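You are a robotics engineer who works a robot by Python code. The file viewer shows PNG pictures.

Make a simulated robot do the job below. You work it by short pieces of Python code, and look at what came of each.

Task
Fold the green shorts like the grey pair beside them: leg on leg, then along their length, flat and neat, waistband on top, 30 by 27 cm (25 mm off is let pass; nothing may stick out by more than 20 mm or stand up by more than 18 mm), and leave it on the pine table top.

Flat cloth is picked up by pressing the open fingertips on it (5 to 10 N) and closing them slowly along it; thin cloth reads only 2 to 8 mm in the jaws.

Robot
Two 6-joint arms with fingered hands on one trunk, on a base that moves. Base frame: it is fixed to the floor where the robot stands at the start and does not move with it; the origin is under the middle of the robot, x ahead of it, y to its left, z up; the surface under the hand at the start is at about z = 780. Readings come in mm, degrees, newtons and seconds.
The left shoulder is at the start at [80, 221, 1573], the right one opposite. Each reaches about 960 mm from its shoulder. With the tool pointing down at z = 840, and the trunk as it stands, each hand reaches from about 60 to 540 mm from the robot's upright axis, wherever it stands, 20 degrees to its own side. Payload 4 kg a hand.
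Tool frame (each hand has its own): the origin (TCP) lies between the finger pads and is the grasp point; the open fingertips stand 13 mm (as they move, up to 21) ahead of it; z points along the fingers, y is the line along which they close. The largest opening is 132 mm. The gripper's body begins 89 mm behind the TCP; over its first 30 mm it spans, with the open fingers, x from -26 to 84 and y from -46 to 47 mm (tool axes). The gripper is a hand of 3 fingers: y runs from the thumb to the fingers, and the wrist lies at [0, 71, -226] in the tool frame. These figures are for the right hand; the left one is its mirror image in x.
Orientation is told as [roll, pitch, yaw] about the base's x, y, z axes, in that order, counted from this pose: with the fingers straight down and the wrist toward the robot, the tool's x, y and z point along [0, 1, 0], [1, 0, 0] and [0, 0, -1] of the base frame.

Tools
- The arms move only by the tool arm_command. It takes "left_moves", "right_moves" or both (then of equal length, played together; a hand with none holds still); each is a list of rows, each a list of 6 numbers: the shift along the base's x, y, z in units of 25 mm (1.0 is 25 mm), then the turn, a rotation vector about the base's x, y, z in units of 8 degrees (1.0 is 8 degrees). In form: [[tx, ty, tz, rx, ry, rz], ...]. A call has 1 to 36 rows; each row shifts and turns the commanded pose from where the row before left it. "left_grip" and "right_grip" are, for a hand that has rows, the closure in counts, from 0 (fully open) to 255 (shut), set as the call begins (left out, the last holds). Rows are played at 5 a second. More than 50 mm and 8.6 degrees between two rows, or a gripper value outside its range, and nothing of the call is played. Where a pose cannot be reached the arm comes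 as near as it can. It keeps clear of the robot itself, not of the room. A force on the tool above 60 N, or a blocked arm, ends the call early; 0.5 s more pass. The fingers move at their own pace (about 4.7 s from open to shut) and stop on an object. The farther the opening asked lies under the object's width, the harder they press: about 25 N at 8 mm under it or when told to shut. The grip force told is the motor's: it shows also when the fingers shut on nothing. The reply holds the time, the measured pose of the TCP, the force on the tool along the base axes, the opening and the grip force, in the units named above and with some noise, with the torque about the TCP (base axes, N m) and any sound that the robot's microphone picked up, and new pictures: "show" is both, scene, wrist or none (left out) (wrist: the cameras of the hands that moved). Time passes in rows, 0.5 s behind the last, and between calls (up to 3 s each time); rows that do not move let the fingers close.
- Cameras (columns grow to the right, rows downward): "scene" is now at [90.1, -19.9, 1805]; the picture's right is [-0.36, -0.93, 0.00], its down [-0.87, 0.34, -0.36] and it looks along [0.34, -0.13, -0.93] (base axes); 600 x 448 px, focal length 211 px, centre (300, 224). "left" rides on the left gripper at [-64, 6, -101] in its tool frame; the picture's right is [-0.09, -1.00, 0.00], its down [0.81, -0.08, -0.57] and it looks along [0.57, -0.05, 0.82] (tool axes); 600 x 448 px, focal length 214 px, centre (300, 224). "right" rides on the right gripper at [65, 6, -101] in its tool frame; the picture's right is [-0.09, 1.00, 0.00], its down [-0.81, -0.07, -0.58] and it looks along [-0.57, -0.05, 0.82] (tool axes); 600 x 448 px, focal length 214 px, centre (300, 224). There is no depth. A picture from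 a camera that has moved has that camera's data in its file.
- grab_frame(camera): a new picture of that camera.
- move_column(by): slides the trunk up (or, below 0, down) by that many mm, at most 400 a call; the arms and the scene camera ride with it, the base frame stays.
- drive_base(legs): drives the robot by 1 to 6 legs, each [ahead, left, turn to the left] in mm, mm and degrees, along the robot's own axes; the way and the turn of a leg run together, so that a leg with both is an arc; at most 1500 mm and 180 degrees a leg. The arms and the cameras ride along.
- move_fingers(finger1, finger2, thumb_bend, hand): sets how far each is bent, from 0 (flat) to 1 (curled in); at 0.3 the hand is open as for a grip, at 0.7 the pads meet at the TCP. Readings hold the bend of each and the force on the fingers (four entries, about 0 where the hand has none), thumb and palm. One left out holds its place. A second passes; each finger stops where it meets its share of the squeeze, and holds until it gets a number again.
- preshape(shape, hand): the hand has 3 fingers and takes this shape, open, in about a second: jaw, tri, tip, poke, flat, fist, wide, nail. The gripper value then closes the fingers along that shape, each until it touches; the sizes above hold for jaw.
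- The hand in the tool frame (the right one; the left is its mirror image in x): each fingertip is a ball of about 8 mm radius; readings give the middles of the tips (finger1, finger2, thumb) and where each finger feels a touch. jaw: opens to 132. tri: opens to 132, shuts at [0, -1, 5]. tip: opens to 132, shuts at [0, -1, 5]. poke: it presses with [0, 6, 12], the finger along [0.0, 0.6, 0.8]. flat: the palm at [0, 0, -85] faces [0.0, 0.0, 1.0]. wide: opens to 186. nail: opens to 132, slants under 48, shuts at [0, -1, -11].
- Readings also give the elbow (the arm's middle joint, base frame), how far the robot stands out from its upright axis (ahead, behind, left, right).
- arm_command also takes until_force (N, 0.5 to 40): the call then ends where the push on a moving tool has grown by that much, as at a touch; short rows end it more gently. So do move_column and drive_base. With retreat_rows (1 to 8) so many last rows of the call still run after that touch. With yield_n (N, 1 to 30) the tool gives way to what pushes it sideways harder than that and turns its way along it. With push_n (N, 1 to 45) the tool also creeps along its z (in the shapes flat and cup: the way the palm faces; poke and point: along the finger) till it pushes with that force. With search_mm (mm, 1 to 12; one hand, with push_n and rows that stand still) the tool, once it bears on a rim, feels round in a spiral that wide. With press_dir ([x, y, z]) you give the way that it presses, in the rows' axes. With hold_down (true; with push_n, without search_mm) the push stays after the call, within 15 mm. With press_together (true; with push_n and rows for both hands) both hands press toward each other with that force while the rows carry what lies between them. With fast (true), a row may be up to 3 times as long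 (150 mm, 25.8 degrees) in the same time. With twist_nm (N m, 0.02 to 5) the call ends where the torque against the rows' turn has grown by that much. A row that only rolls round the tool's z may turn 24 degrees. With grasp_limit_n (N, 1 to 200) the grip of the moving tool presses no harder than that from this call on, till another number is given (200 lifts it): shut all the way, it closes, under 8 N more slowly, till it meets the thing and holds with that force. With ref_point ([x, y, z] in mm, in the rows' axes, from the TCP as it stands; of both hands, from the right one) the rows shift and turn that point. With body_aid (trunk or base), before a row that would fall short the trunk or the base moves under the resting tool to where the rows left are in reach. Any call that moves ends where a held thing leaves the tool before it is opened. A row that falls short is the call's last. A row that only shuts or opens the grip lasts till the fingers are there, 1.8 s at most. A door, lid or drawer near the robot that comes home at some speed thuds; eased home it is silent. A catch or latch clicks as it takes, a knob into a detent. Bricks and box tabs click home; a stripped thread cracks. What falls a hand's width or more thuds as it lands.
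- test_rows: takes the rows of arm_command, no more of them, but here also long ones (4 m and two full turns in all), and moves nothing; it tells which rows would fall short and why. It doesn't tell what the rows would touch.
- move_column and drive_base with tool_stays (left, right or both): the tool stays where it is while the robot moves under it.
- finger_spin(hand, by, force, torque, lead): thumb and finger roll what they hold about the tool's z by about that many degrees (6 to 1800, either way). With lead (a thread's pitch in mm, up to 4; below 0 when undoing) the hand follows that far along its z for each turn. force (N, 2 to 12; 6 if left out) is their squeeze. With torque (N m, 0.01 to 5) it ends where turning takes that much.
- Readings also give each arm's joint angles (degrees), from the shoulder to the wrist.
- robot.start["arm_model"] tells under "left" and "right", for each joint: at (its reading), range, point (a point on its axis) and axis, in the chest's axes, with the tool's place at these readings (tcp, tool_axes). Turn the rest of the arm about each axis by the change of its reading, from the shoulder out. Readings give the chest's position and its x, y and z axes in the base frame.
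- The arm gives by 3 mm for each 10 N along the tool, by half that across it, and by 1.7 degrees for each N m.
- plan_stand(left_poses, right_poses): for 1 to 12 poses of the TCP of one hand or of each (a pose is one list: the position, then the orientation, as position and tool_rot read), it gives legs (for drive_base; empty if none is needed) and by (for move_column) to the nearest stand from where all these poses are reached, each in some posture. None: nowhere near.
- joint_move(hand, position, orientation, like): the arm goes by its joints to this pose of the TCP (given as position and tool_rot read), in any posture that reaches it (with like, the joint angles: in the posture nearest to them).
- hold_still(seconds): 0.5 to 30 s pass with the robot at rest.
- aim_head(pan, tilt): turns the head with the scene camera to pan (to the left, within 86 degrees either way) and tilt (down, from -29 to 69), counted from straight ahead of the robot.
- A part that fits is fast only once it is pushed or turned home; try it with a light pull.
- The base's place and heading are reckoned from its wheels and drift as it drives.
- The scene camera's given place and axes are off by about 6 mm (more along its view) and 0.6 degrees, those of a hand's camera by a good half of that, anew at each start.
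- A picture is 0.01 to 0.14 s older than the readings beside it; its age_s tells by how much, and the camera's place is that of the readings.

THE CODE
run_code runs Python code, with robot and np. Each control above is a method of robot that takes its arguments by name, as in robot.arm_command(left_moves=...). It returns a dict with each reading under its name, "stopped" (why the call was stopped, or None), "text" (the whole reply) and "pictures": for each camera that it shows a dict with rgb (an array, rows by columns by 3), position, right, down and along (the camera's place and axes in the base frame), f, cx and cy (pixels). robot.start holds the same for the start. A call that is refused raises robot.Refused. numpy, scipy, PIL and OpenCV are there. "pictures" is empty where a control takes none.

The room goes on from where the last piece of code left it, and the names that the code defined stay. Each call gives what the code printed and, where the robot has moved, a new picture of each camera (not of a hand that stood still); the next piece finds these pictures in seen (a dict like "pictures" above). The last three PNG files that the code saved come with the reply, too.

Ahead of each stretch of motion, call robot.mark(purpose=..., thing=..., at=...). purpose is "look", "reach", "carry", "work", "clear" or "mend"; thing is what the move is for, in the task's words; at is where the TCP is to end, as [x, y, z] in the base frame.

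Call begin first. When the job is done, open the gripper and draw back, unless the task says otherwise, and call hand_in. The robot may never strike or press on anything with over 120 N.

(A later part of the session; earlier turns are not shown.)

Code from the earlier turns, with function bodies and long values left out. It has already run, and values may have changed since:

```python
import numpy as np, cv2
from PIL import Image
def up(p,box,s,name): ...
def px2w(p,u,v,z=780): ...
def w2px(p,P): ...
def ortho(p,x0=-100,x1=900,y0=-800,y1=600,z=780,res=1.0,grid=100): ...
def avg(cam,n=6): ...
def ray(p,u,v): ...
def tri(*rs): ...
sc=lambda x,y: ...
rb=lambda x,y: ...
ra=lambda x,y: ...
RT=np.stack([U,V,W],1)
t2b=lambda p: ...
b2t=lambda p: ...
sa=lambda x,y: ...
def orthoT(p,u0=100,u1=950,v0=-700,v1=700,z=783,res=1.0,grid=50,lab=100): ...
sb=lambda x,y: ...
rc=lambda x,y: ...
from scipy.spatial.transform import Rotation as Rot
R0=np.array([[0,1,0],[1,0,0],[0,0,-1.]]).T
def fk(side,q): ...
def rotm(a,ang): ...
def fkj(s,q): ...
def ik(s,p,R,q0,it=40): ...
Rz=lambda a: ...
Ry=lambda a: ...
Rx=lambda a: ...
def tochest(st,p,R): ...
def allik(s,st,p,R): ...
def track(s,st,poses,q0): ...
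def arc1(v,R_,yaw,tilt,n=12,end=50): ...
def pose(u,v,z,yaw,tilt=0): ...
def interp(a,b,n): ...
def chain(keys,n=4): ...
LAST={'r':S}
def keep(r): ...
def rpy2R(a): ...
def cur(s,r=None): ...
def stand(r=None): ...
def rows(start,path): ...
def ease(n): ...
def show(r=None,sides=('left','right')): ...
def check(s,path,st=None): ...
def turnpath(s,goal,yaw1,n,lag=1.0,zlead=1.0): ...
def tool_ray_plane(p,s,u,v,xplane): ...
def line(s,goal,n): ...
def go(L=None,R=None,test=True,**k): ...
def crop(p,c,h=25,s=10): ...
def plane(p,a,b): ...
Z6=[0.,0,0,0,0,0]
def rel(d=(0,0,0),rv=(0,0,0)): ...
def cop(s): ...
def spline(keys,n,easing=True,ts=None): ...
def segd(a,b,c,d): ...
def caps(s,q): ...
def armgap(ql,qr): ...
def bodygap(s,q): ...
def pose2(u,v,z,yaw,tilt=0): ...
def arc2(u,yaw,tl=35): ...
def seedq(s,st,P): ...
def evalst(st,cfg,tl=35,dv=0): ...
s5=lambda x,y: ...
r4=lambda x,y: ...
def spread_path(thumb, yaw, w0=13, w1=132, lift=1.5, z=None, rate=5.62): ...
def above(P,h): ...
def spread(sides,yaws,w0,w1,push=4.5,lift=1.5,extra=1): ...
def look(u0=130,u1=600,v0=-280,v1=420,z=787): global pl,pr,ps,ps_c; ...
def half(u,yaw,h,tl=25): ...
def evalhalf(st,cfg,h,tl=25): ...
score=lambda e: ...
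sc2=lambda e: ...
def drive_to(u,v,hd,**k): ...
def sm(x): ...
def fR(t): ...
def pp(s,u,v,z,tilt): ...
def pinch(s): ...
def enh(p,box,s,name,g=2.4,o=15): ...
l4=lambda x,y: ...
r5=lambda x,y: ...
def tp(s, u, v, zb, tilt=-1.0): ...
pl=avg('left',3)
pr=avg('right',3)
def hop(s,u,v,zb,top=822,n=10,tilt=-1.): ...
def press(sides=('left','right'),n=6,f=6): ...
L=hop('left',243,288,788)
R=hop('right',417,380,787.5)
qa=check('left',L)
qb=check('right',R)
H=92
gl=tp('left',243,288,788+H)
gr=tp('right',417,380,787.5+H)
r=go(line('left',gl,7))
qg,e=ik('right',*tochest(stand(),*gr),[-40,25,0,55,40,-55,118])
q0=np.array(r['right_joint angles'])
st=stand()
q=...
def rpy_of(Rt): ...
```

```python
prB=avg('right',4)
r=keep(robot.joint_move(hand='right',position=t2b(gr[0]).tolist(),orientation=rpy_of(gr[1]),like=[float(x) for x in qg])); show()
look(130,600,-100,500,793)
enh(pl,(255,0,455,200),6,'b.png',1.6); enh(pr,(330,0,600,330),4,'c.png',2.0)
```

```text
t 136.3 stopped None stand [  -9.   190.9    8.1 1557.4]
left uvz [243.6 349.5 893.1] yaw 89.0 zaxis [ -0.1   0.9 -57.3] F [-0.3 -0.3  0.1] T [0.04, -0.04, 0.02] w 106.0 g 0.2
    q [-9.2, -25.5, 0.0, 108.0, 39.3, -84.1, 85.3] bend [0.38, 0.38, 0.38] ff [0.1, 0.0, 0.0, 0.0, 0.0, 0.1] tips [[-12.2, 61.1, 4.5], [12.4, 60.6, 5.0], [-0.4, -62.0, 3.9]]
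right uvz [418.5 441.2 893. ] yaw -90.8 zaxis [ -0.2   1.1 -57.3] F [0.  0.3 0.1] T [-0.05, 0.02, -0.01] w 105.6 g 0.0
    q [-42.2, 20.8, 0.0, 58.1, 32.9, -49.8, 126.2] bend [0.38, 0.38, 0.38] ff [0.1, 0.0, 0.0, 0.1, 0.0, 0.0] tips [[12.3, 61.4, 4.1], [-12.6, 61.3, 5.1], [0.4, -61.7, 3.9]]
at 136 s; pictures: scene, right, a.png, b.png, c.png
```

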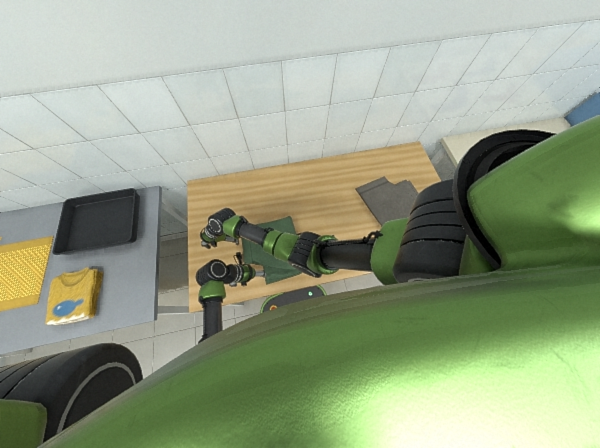

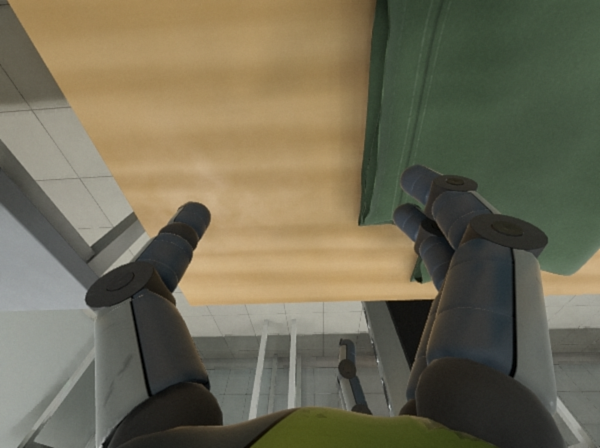

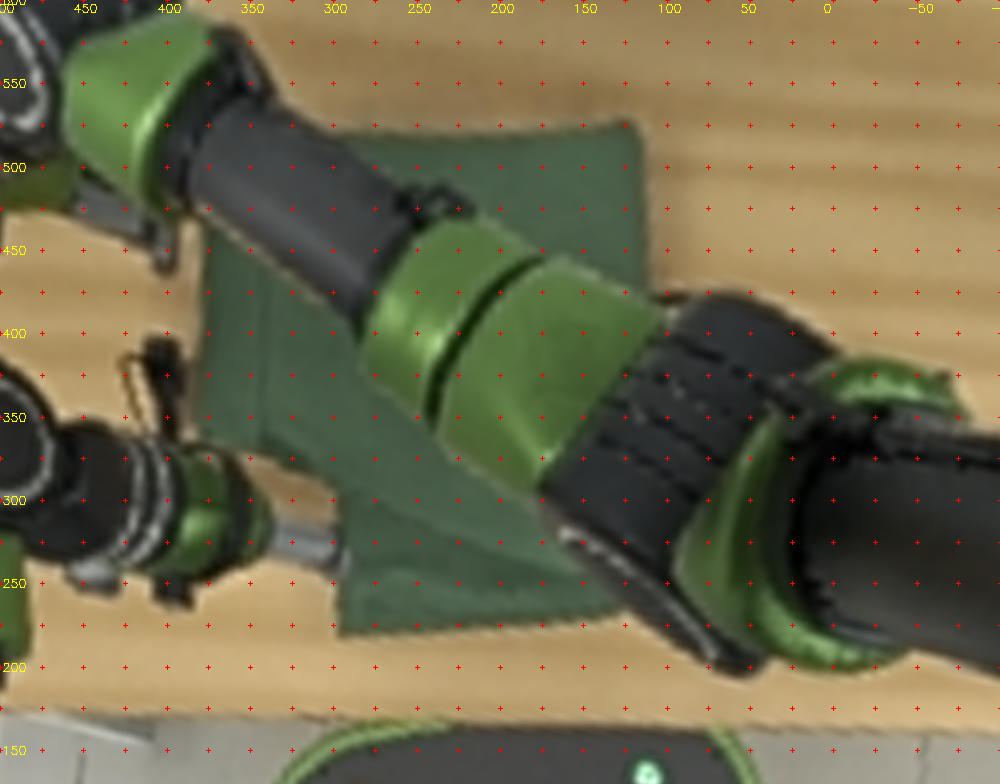

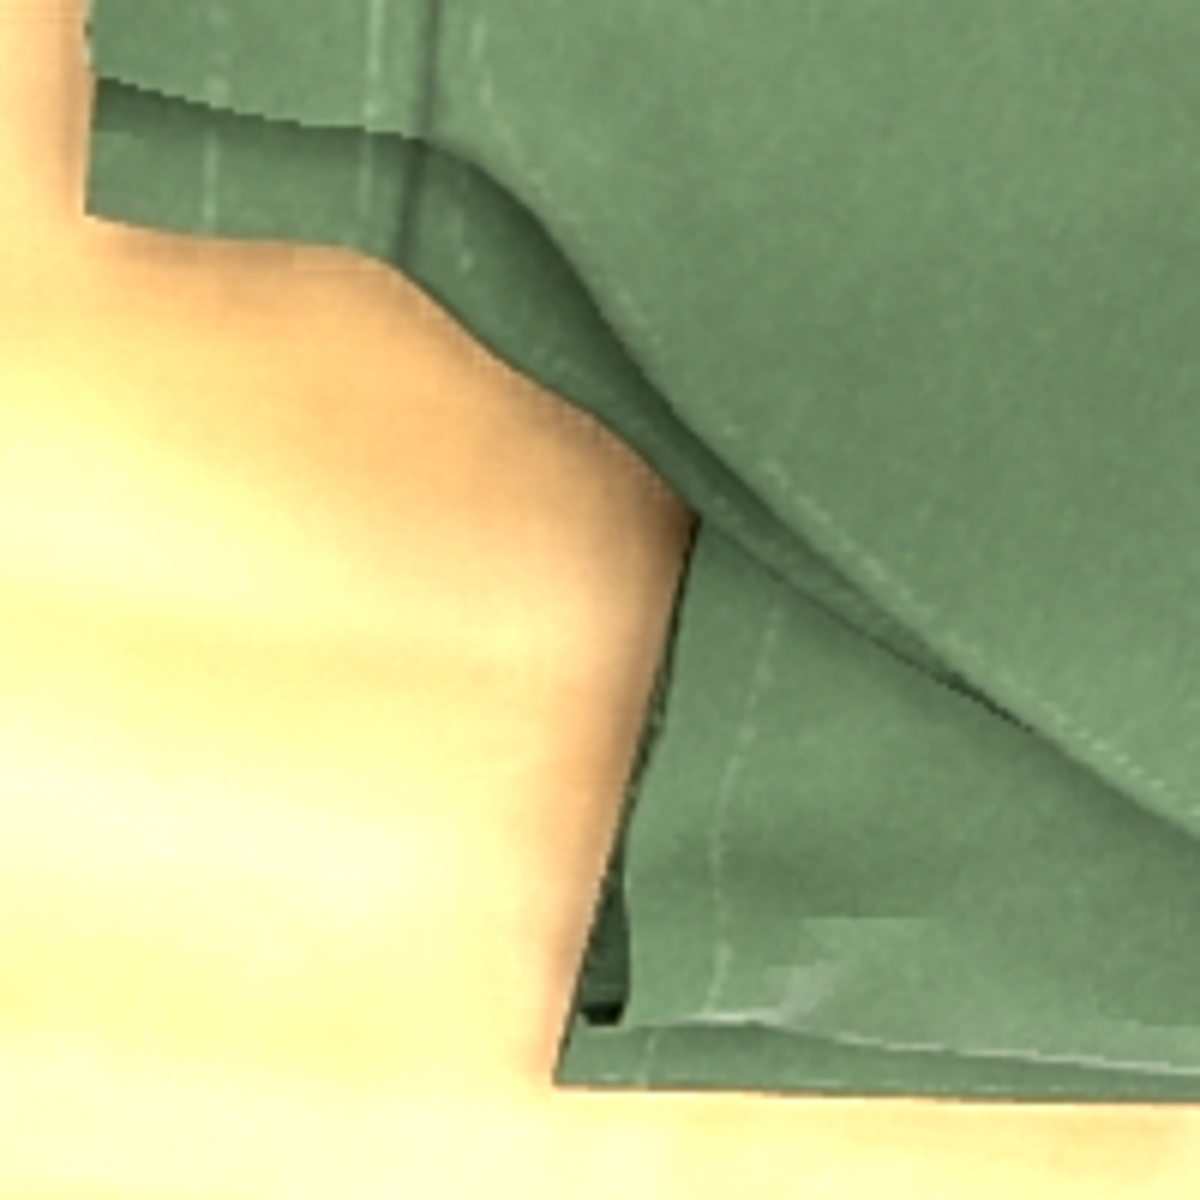

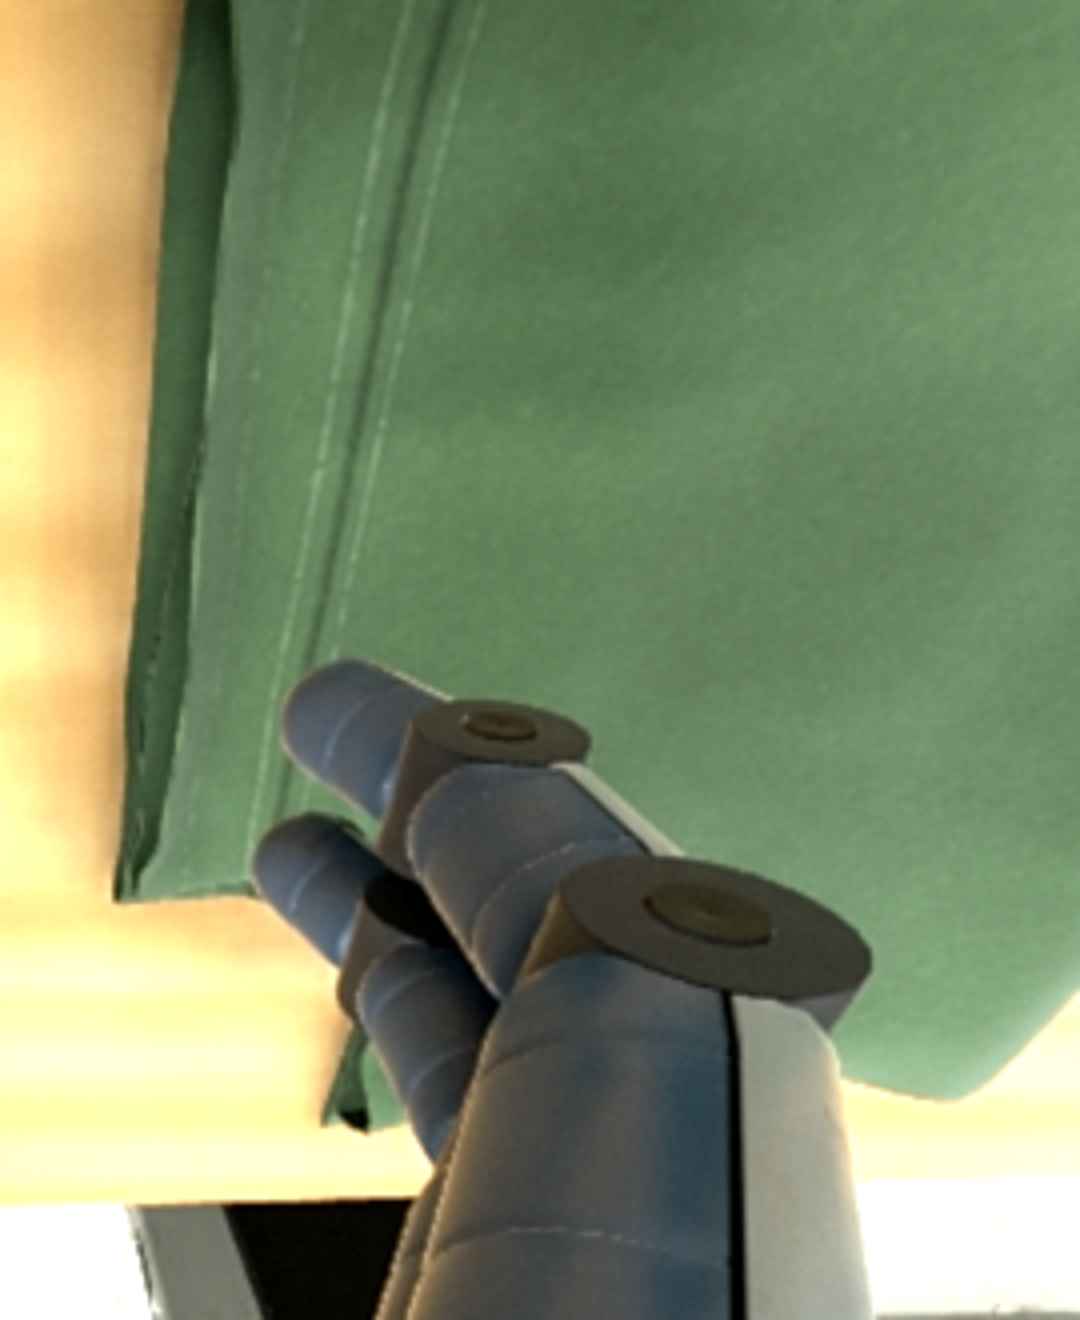

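```python
l6=lambda x,y:(255+x/6-.5,y/6-.5); r4=lambda x,y:(330+x/4-.5,y/4-.5)
for nm,a,b in (('hem corner top',(622,1022),(368,1132)),('hem corner bottom',(553,1085),(321,1124)),('band corner top',(98,75),(137,893)),('band corner bottom',(84,213),(114,901))):
    P,e=tri(ray(pl,*l6(*a)),ray(pr,*r4(*b))); print(nm,b2t(P).round(),e)
for q in ((238,120),(205,420),(188,650)): print([b2t(px2w(pr,*r4(*q),z)).round().tolist() for z in (790,800,810)])
for q in ((170,120),(150,420),(130,650)): print(b2t(px2w(pr,*r4(*q),783)).round())
r=keep(robot.move_column(by=-88,until_force=8)); show()
r=press(n=8)
```

```text
hem corner top [239. 298. 803.] [0.7, 0.7]
hem corner bottom [220. 302. 783.] [0.9, 0.9]
band corner top [340. 379. 796.] [0.5, 0.5]
band corner bottom [329. 382. 784.] [0.7, 0.7]
[[501.0, 371.0, 790.0], [500.0, 374.0, 800.0], [500.0, 377.0, 810.0]]
[[455.0, 372.0, 790.0], [456.0, 375.0, 800.0], [458.0, 378.0, 810.0]]
[[406.0, 370.0, 790.0], [410.0, 373.0, 800.0], [413.0, 376.0, 810.0]]
[503. 381. 783.]
[455. 381. 783.]
[405. 382. 783.]
t 142.5 stopped None stand [  -9.1  190.9    8.1 1469.8]
left uvz [243.5 349.2 805.2] yaw 89.0 zaxis [ -0.1   0.9 -57.3] F [ 0.2 -0.4  0. ] T [0.03, 0.03, 0.03] w 106.0 g 0.1
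    q [-9.2, -25.5, 0.0, 108.0, 39.3, -84.0, 85.3] bend [0.38, 0.38, 0.38] ff [0.0, 0.0, 0.0, 0.0, 0.1, 0.1] tips [[-12.2, 61.1, 4.5], [12.4, 60.6, 5.0], [-0.4, -62.0, 3.9]]
right uvz [418.3 441.3 805.5] yaw -90.8 zaxis [ -0.2   1.  -57.3] F [-0.5  0.4  0.3] T [-0.09, -0.04, -0.04] w 105.6 g 0.0
    q [-42.2, 20.9, 0.0, 58.1, 32.9, -49.8, 126.2] bend [0.38, 0.38, 0.38] ff [0.1, 0.0, 0.0, 0.1, 0.0, 0.0] tips [[12.3, 61.4, 4.1], [-12.6, 61.3, 5.1], [0.4, -61.7, 3.9]]
t 144.8 stopped None stand [ -10.1  190.7    8.2 1469.9]
left uvz [243.6 349.  796.8] yaw 88.9 zaxis [  0.    0.5 -57.3] F [-0.6  0.   4.2] T [-0.2, 0.09, -0.02] w 105.8 g 0.1
    q [-8.8, -25.1, 0.0, 106.1, 39.8, -83.3, 84.0] bend [0.38, 0.38, 0.38] ff [0.1, 0.0, 0.0, 0.0, 0.0, 0.1] tips [[-12.2, 61.1, 4.5], [12.4, 60.6, 5.0], [-0.4, -62.0, 3.9]]
right uvz [418.3 442.2 798.8] yaw -90.9 zaxis [ -0.2   0.5 -57.3] F [-0.5  0.4  5.8] T [-0.4, 0.12, -0.03] w 106.7 g 0.1
    q [-42.4, 21.9, 0.0, 55.5, 33.0, -48.7, 125.7] bend [0.38, 0.38, 0.38] ff [0.0, 0.0, 0.1, 0.0, 0.0, 0.1] tips [[12.3, 61.4, 4.1], [-11.7, 62.1, 6.7], [0.4, -61.7, 3.9]]
at 145 s; pictures: scene, right, left
```

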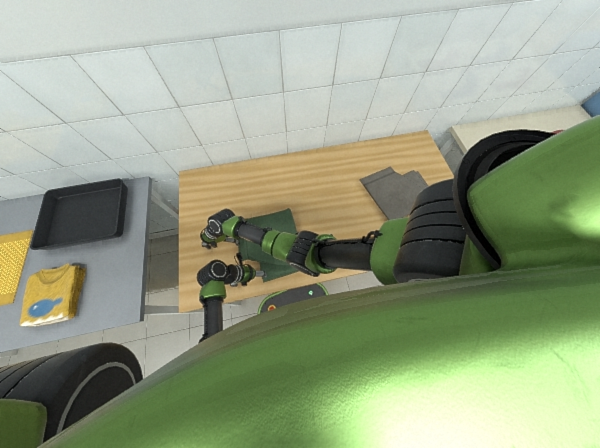

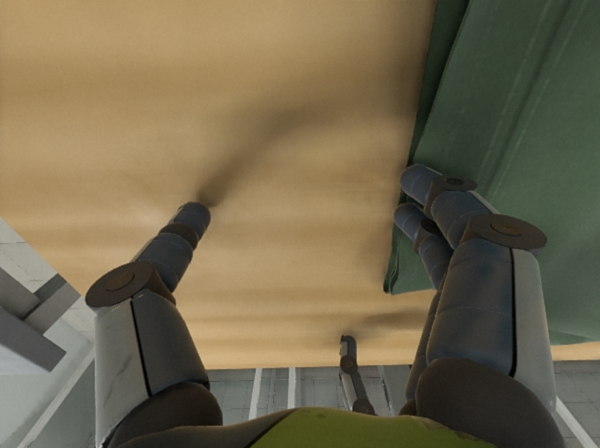

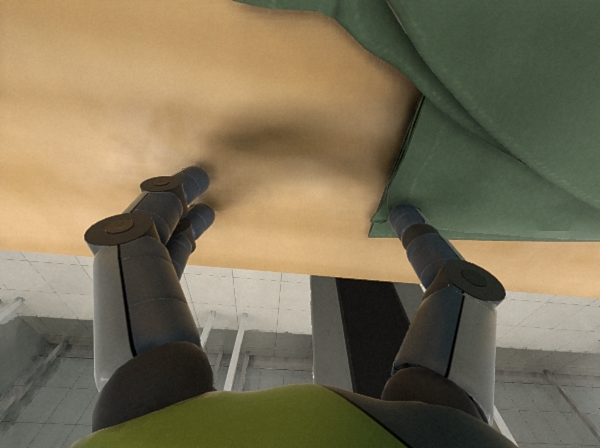

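```python
robot.mark(purpose='work',thing='green shorts: press the fold flat',at=t2b([258,186,803]).tolist())
L=hop('left',258,125,793,top=835,n=13,tilt=-1.7); R=hop('right',402,124,793,top=835,n=13,tilt=-1.7)
qa=check('left',L); qb=check('right',R); print(min(armgap(x,y) for x,y in zip(qa,qb)),min(bodygap('left',q) for q in qa))
r=go(L[:10],R[:10])
look(130,600,-100,500,793)
enh(pl,(250,0,600,300),3,'b.png',1.6); enh(pr,(250,0,600,330),3,'c.png',2.0)
```

```text
left err 0.0 at [] min [-44.9 -25.8 100.   33.  -86.8  85.3] max [ -8.9 -14.4 114.3  39.5 -65.2 119. ] step 8.2
right err 0.0 at [] min [-42.1  -7.4  57.4  31.  -74.7 105.2] max [-14.2  21.6  98.2  40.1 -50.2 129.6] step 8.9
22.24317336237334 188.2965785841599
Traceback (most recent call last):
  File "code77", line 5, in <module>
    r=go(L[:10],R[:10])
  File "code12", line 13, in go
    r=keep(robot.arm_command(**a,**k)); show(r,[s for s,x in (('left',L),('right',R)) if x is not None]); return r
           ~~~~~~~~~~~~~~~~~^^^^^^^^^
Refused: row 6 steps farther than a row can; nothing moved
at 145 s; pictures: scene
```

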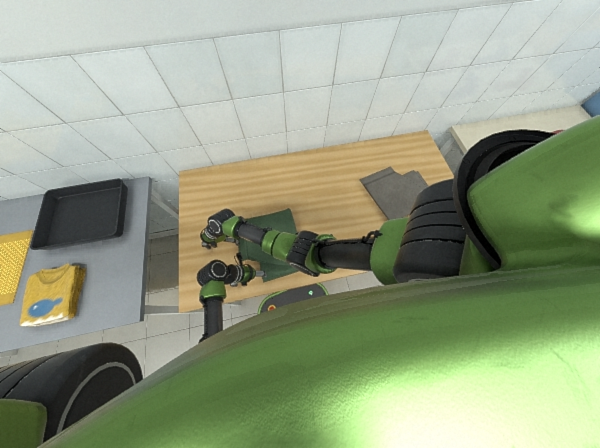

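```python
L=hop('left',258,125,793,top=835,n=18,tilt=-1.7); R=hop('right',402,124,793,top=835,n=18,tilt=-1.7)
r=go(L[:14],R[:14])
look(130,600,-100,500,793)
a=orthoT(pl,200,560,60,360,z=795,res=0.45,grid=25,lab=50); b=orthoT(pr,200,560,60,360,z=795,res=0.45,grid=25,lab=50)
Image.fromarray(np.clip(np.hstack([a,b])*1.3,0,255).astype(np.uint8)).save('b.png')
print(b2t(pl['position']).round(),b2t(pr['position']).round())
```

```text
t 148.1 stopped None stand [  -9.2  189.5    8.1 1469.8]
left uvz [258.4 189.8 829.5] yaw 88.9 zaxis [ -0.4   2.2 -57.3] F [-0.1 -0.3 -0.1] T [0.02, 0.0, 0.03] w 105.8 g 0.0
    q [-45.1, -15.4, 0.0, 105.0, 32.3, -68.8, 119.8] bend [0.38, 0.38, 0.38] ff [0.1, 0.0, 0.1, 0.0, 0.0, 0.0] tips [[-12.2, 61.1, 4.5], [12.4, 60.6, 5.0], [-0.4, -62.0, 3.9]]
right uvz [403.  188.8 829.5] yaw -91.3 zaxis [  0.    2.2 -57.3] F [-0.6  0.1  0.4] T [-0.08, -0.08, -0.02] w 106.3 g 0.1
    q [-14.8, -8.1, 0.0, 97.7, 39.6, -73.7, 108.1] bend [0.38, 0.38, 0.38] ff [0.0, 0.0, 0.0, 0.0, 0.0, 0.0] tips [[10.8, 61.0, 5.6], [-12.5, 60.7, 5.5], [0.4, -61.7, 3.9]]
[323. 191. 930.] [467. 177. 930.]
at 148 s; pictures: scene, right, left, a.png, b.png
```

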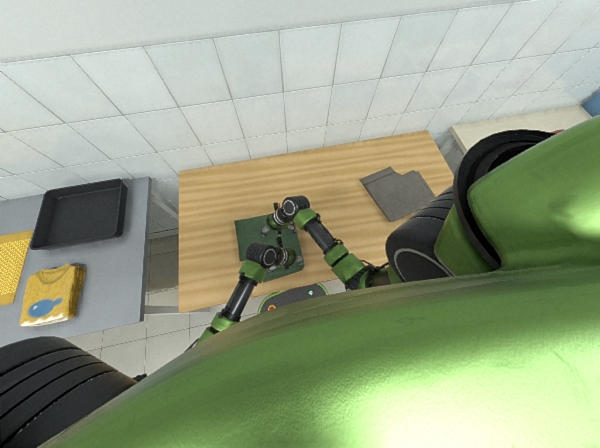

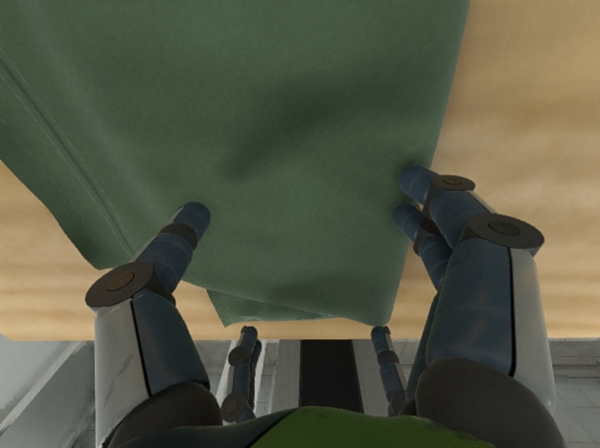

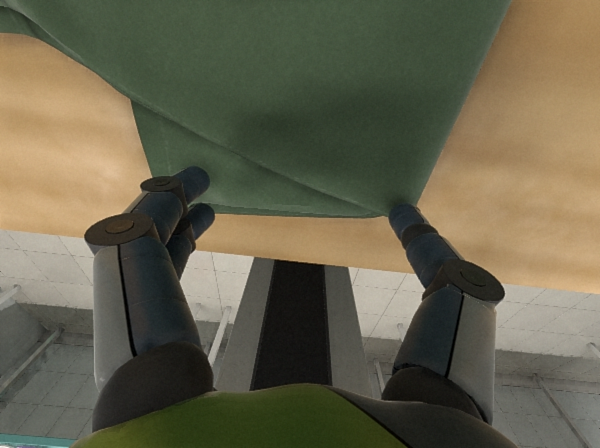

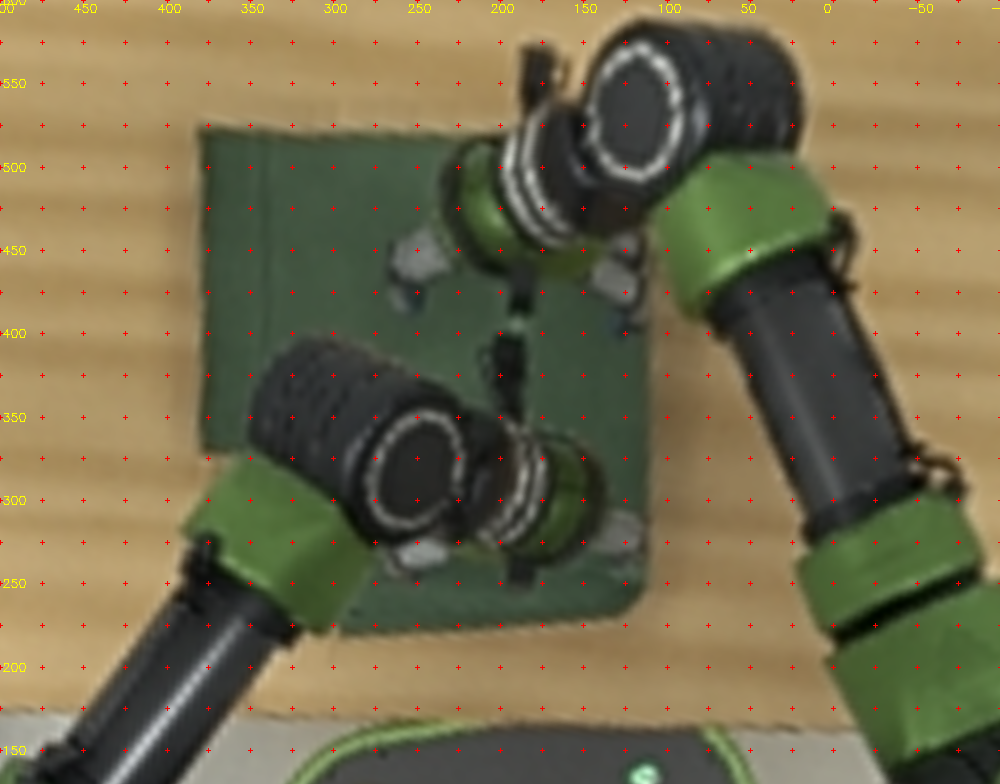

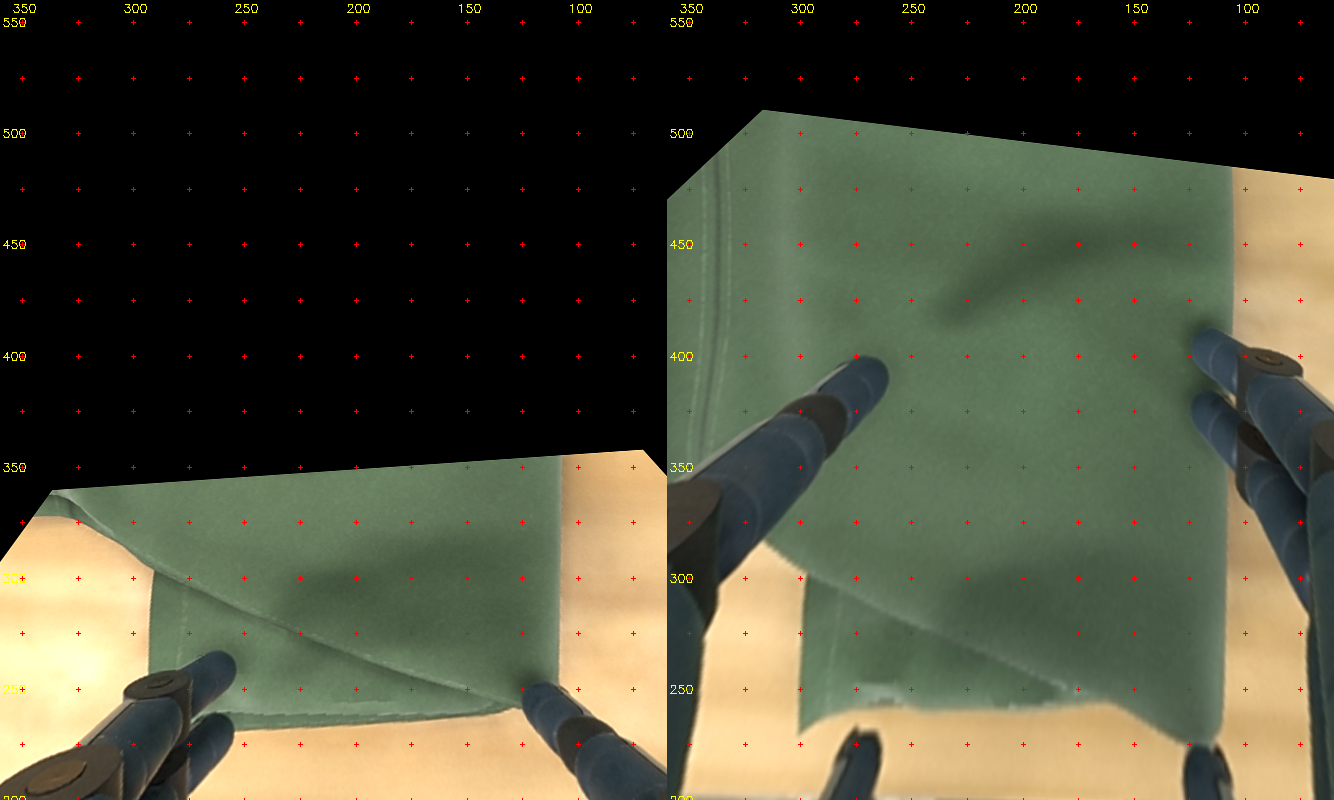

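```python
r=go(line('left',tp('left',258,123,792,-1.7),4),line('right',tp('right',402,122,792,-1.7),4))
r=press(n=5,f=7)
L=hop('left',302,122,790,top=826,n=10,tilt=-1.7); R=hop('right',450,122,790,top=826,n=10,tilt=-1.7)
r=go(L[:7],R[:7])
look(130,600,-100,500,793)
a=orthoT(pl,200,560,60,360,z=795,res=0.45,grid=25,lab=50); b=orthoT(pr,200,560,60,360,z=795,res=0.45,grid=25,lab=50)
Image.fromarray(np.clip(np.hstack([a,b])*1.3,0,255).astype(np.uint8)).save('b.png')
print(b2t(pl['position']).round(),b2t(pr['position']).round())
```

```text
t 149.6 stopped None stand [  -9.7  189.5    8.1 1469.8]
left uvz [258.7 184.6 806.3] yaw 89.0 zaxis [  0.    1.5 -57.3] F [0.5 0.1 0.7] T [-0.03, 0.06, 0.04] w 106.7 g 0.1
    q [-45.6, -14.7, 0.0, 100.4, 33.7, -64.7, 117.5] bend [0.38, 0.38, 0.38] ff [0.1, 0.0, 0.0, 0.0, 0.0, 0.0] tips [[-12.2, 61.1, 4.5], [12.4, 60.6, 5.0], [-0.1, -62.9, 4.7]]
right uvz [403.9 183.  808.3] yaw -90.8 zaxis [ -0.2   1.1 -57.3] F [-1.   0.4  5. ] T [-0.33, 0.03, -0.03] w 105.8 g 0.0
    q [-14.3, -7.4, 0.0, 93.6, 39.5, -72.2, 105.6] bend [0.38, 0.37, 0.38] ff [0.1, 0.1, 0.0, 0.1, 0.0, 0.0] tips [[11.6, 61.2, 5.4], [-12.4, 61.8, 5.3], [0.4, -61.7, 3.9]]
t 151.2 stopped None stand [  -9.9  189.8    8.2 1469.8]
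left uvz [259.6 184.4 802.2] yaw 89.0 zaxis [  0.3   1.1 -57.3] F [-0.1 -0.3  5.5] T [-0.2, 0.06, 0.03] w 105.8 g 0.1
    q [-45.4, -14.7, 0.0, 99.6, 34.2, -63.7, 116.5] bend [0.38, 0.38, 0.38] ff [0.0, 0.1, 0.1, 0.1, 0.1, 0.0] tips [[-12.2, 61.1, 4.5], [12.4, 60.6, 5.0], [-0.1, -62.9, 4.7]]
right uvz [404.3 183.  806.7] yaw -90.8 zaxis [ -0.1   1.1 -57.3] F [ 0.2 -0.2  5.4] T [-0.25, 0.14, 0.03] w 105.8 g 0.1
    q [-14.3, -7.3, 0.0, 93.2, 39.5, -71.9, 105.3] bend [0.38, 0.38, 0.38] ff [0.1, 0.1, 0.0, 0.0, 0.0, 0.0] tips [[12.1, 60.9, 6.1], [-11.9, 61.2, 4.8], [0.4, -61.7, 3.9]]
t 154.3 stopped None stand [  -8.9  189.5    8.1 1469.8]
left uvz [301.  184.  827.2] yaw 89.0 zaxis [ -0.4   2.1 -57.3] F [-0.3 -0.7  0. ] T [0.09, -0.06, 0.03] w 106.5 g 0.1
    q [-41.3, -9.7, 0.0, 99.6, 33.5, -71.1, 116.5] bend [0.38, 0.38, 0.38] ff [0.1, 0.1, 0.1, 0.0, 0.0, 0.0] tips [[-12.2, 61.1, 4.5], [12.4, 60.6, 5.0], [-0.4, -62.6, 3.8]]
right uvz [448.5 183.8 828.3] yaw -91.2 zaxis [  0.1   2.4 -57.2] F [-0.8 -0.  -0.1] T [-0.05, -0.14, -0.02] w 106.3 g 0.1
    q [-11.2, -2.0, 0.0, 91.3, 40.6, -75.6, 104.9] bend [0.38, 0.38, 0.38] ff [0.0, 0.0, 0.0, 0.0, 0.0, 0.0] tips [[12.1, 60.9, 6.1], [-11.9, 61.2, 4.8], [0.4, -61.7, 3.9]]
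[366. 186. 927.] [513. 172. 929.]
at 154 s; pictures: scene, right, left, a.png, b.png
```

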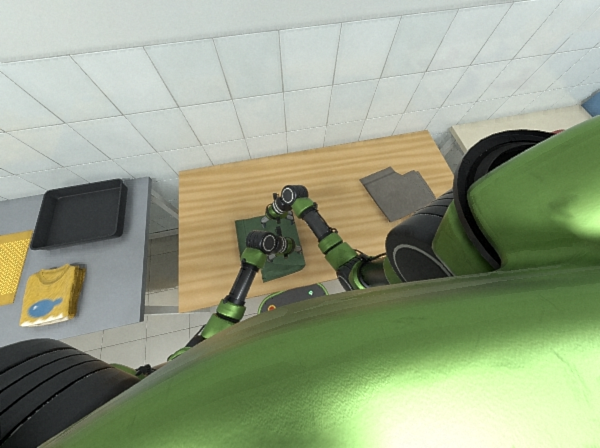

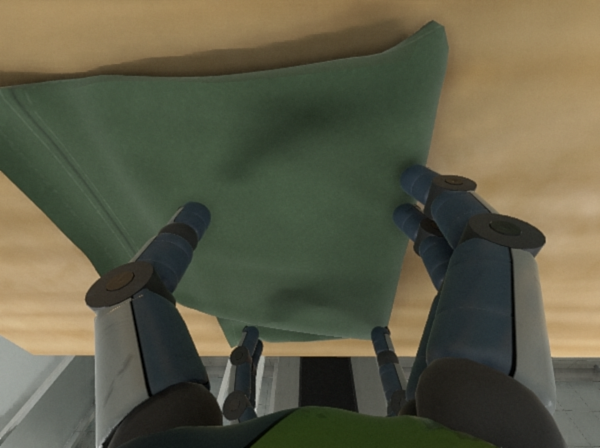

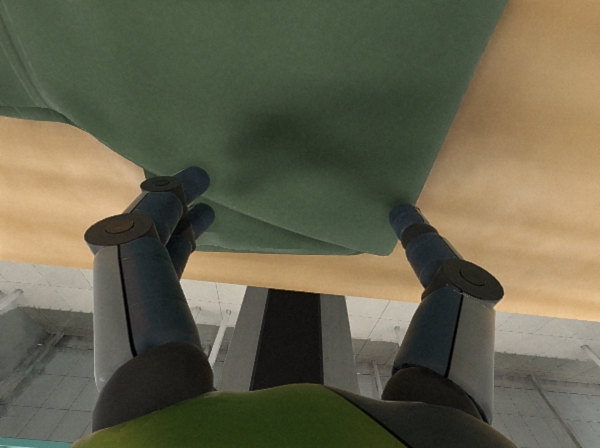

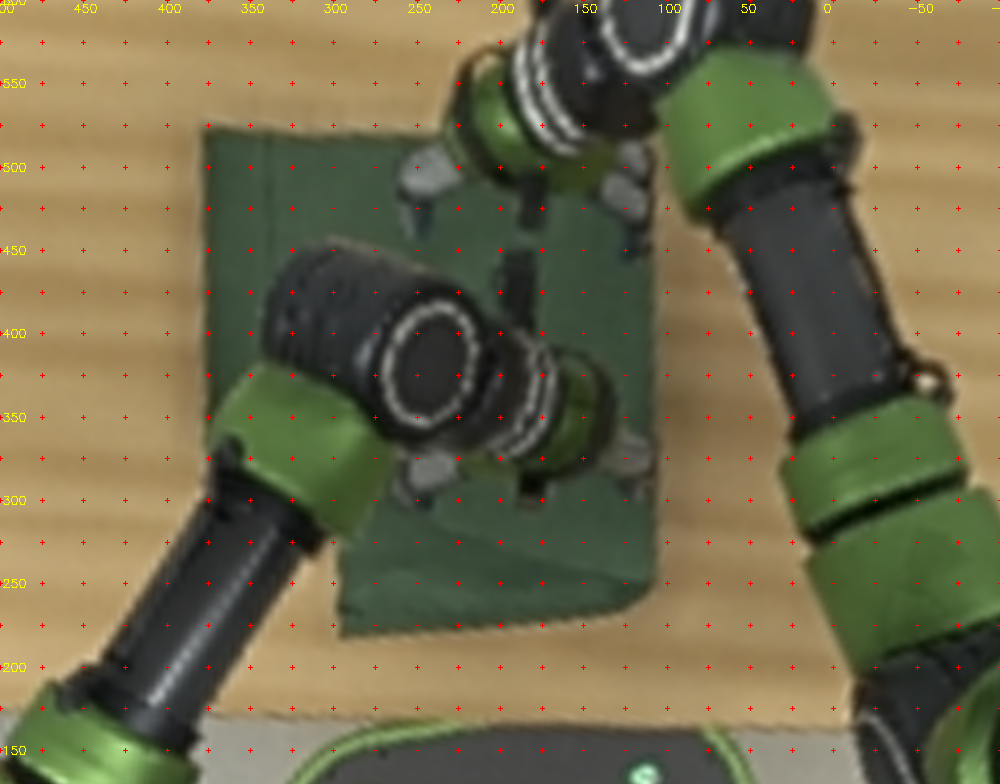

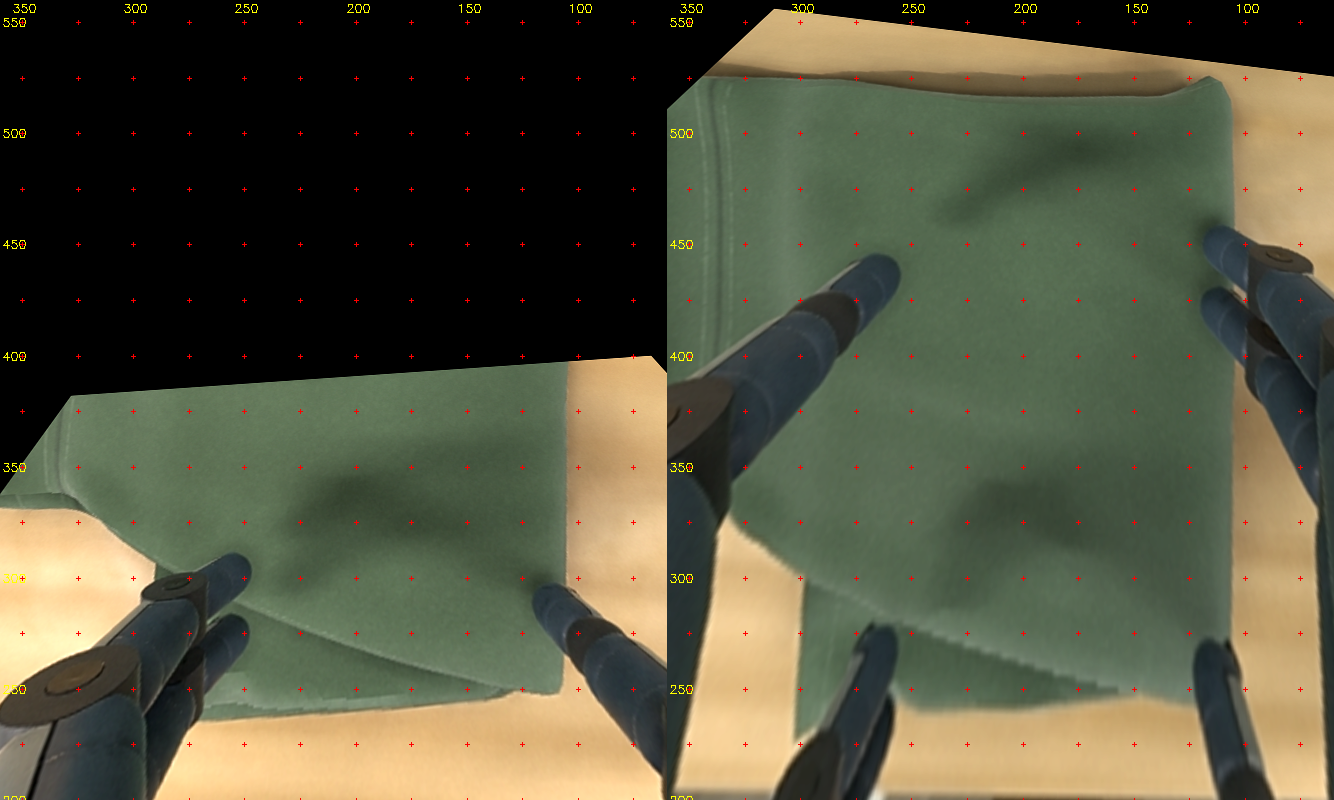

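```python
show()
look(130,600,-100,500,793)
```

```text
t 154.3 stopped None stand [  -8.9  189.5    8.1 1469.8]
left uvz [301.  184.  827.2] yaw 89.0 zaxis [ -0.4   2.1 -57.3] F [-0.3 -0.7  0. ] T [0.09, -0.06, 0.03] w 106.5 g 0.1
    q [-41.3, -9.7, 0.0, 99.6, 33.5, -71.1, 116.5] bend [0.38, 0.38, 0.38] ff [0.1, 0.1, 0.1, 0.0, 0.0, 0.0] tips [[-12.2, 61.1, 4.5], [12.4, 60.6, 5.0], [-0.4, -62.6, 3.8]]
right uvz [448.5 183.8 828.3] yaw -91.2 zaxis [  0.1   2.4 -57.2] F [-0.8 -0.  -0.1] T [-0.05, -0.14, -0.02] w 106.3 g 0.1
    q [-11.2, -2.0, 0.0, 91.3, 40.6, -75.6, 104.9] bend [0.38, 0.38, 0.38] ff [0.0, 0.0, 0.0, 0.0, 0.0, 0.0] tips [[12.1, 60.9, 6.1], [-11.9, 61.2, 4.8], [0.4, -61.7, 3.9]]
at 154 s; pictures: a.png
```

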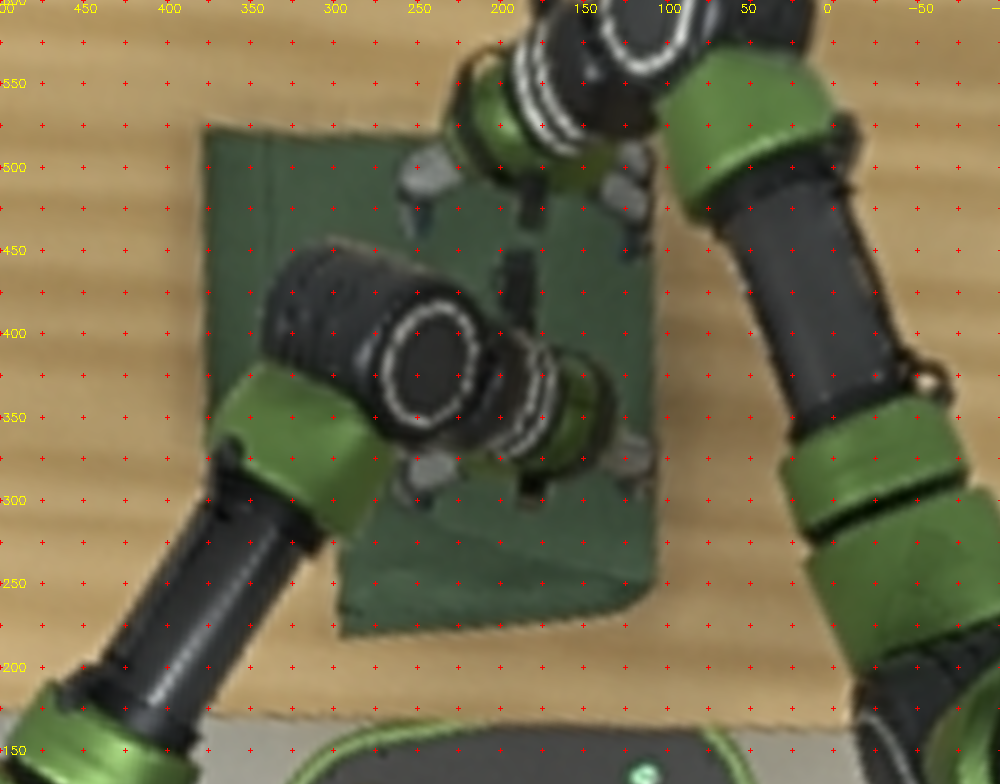

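```python
Image.fromarray(np.clip(pl['rgb'],0,255).astype(np.uint8)).resize((1200,896),Image.BICUBIC).save('b.png')
Image.fromarray(np.clip(pr['rgb'],0,255).astype(np.uint8)).resize((1200,896),Image.BICUBIC).save('c.png')
```

```text
at 154 s; pictures: b.png, c.png
```

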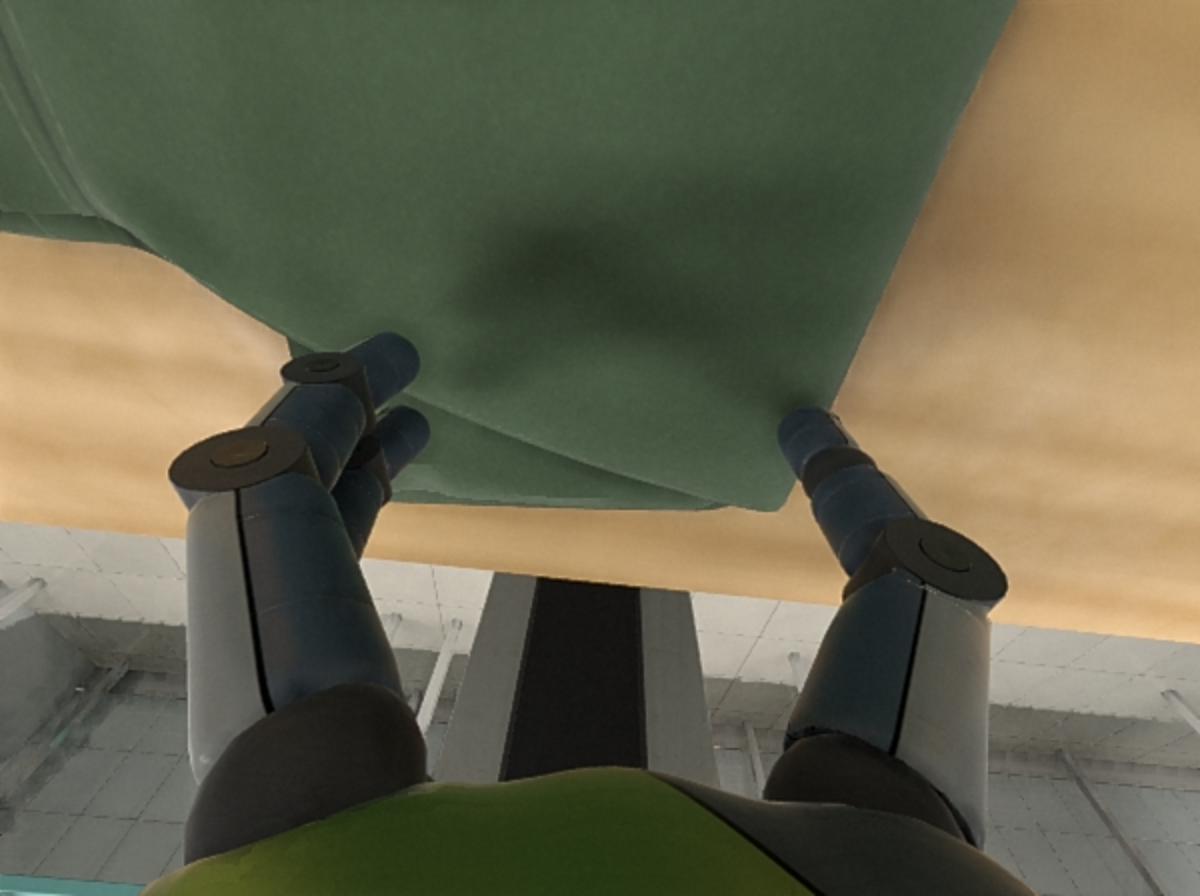

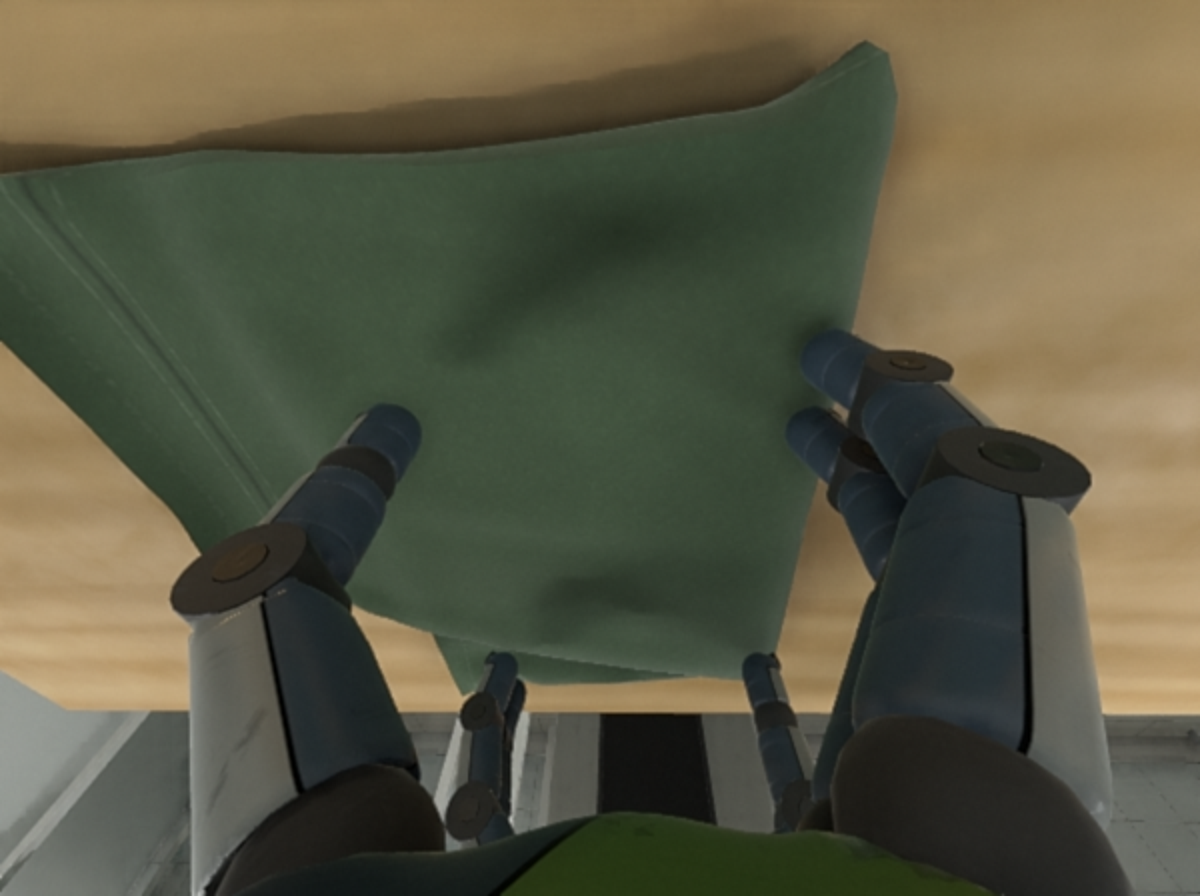

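```python
robot.mark(purpose='work',thing='green shorts: press the fold flat',at=t2b([450,183,806]).tolist())
r=go(line('left',tp('left',302,121,792,-1.7),4), line('right',tp('right',450,121,794,-1.7),4))
r=press(n=5,f=7)
look(130,600,-100,500,793)
Image.fromarray(pl['rgb']).resize((1200,896),Image.BICUBIC).save('b.png')
Image.fromarray(pr['rgb']).resize((1200,896),Image.BICUBIC).save('c.png')
```

```text
t 155.6 stopped None stand [  -9.1  189.5    8.1 1469.9]
left uvz [303.1 182.  806.6] yaw 89.0 zaxis [  0.1   1.9 -57.3] F [-0.6 -0.3  1.8] T [-0.05, -0.06, 0.02] w 106.7 g 0.1
    q [-41.4, -9.0, 0.0, 95.5, 34.2, -67.7, 114.2] bend [0.38, 0.38, 0.38] ff [0.1, 0.0, 0.0, 0.0, 0.0, 0.0] tips [[-12.2, 61.1, 4.5], [12.4, 60.6, 5.0], [-0.4, -62.6, 3.8]]
right uvz [450.7 182.5 809. ] yaw -91.3 zaxis [ -0.1   1.8 -57.3] F [-0.6  0.   1.5] T [-0.09, 0.0, -0.03] w 106.3 g 0.0
    q [-11.2, -1.1, 0.0, 87.1, 40.6, -73.5, 103.0] bend [0.38, 0.38, 0.38] ff [0.0, 0.1, 0.0, 0.0, 0.1, 0.0] tips [[12.1, 60.9, 6.1], [-11.9, 61.2, 4.8], [0.4, -61.7, 3.9]]
t 156.8 stopped None stand [  -9.7  189.7    8.2 1469.9]
left uvz [303.1 182.2 804.2] yaw 89.0 zaxis [  0.1   1.5 -57.3] F [-0.7 -0.3  5. ] T [-0.25, -0.04, 0.05] w 105.8 g 0.1
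    q [-41.2, -9.1, 0.0, 95.1, 34.8, -67.3, 113.6] bend [0.38, 0.38, 0.38] ff [0.1, 0.1, 0.0, 0.0, 0.0, 0.0] tips [[-12.1, 60.3, 5.7], [12.4, 60.6, 5.0], [0.0, -62.8, 4.3]]
right uvz [450.6 182.6 806.1] yaw -91.3 zaxis [ -0.1   1.5 -57.3] F [-1.2  0.7  4.7] T [-0.32, 0.0, -0.06] w 105.6 g 0.1
    q [-11.4, -0.9, 0.0, 86.5, 40.4, -73.0, 102.9] bend [0.38, 0.38, 0.38] ff [0.1, 0.1, 0.0, 0.0, 0.0, 0.1] tips [[12.2, 61.8, 5.3], [-11.9, 61.2, 4.8], [0.4, -61.7, 3.9]]
at 157 s; pictures: scene, right, left, a.png, b.png, c.png
```

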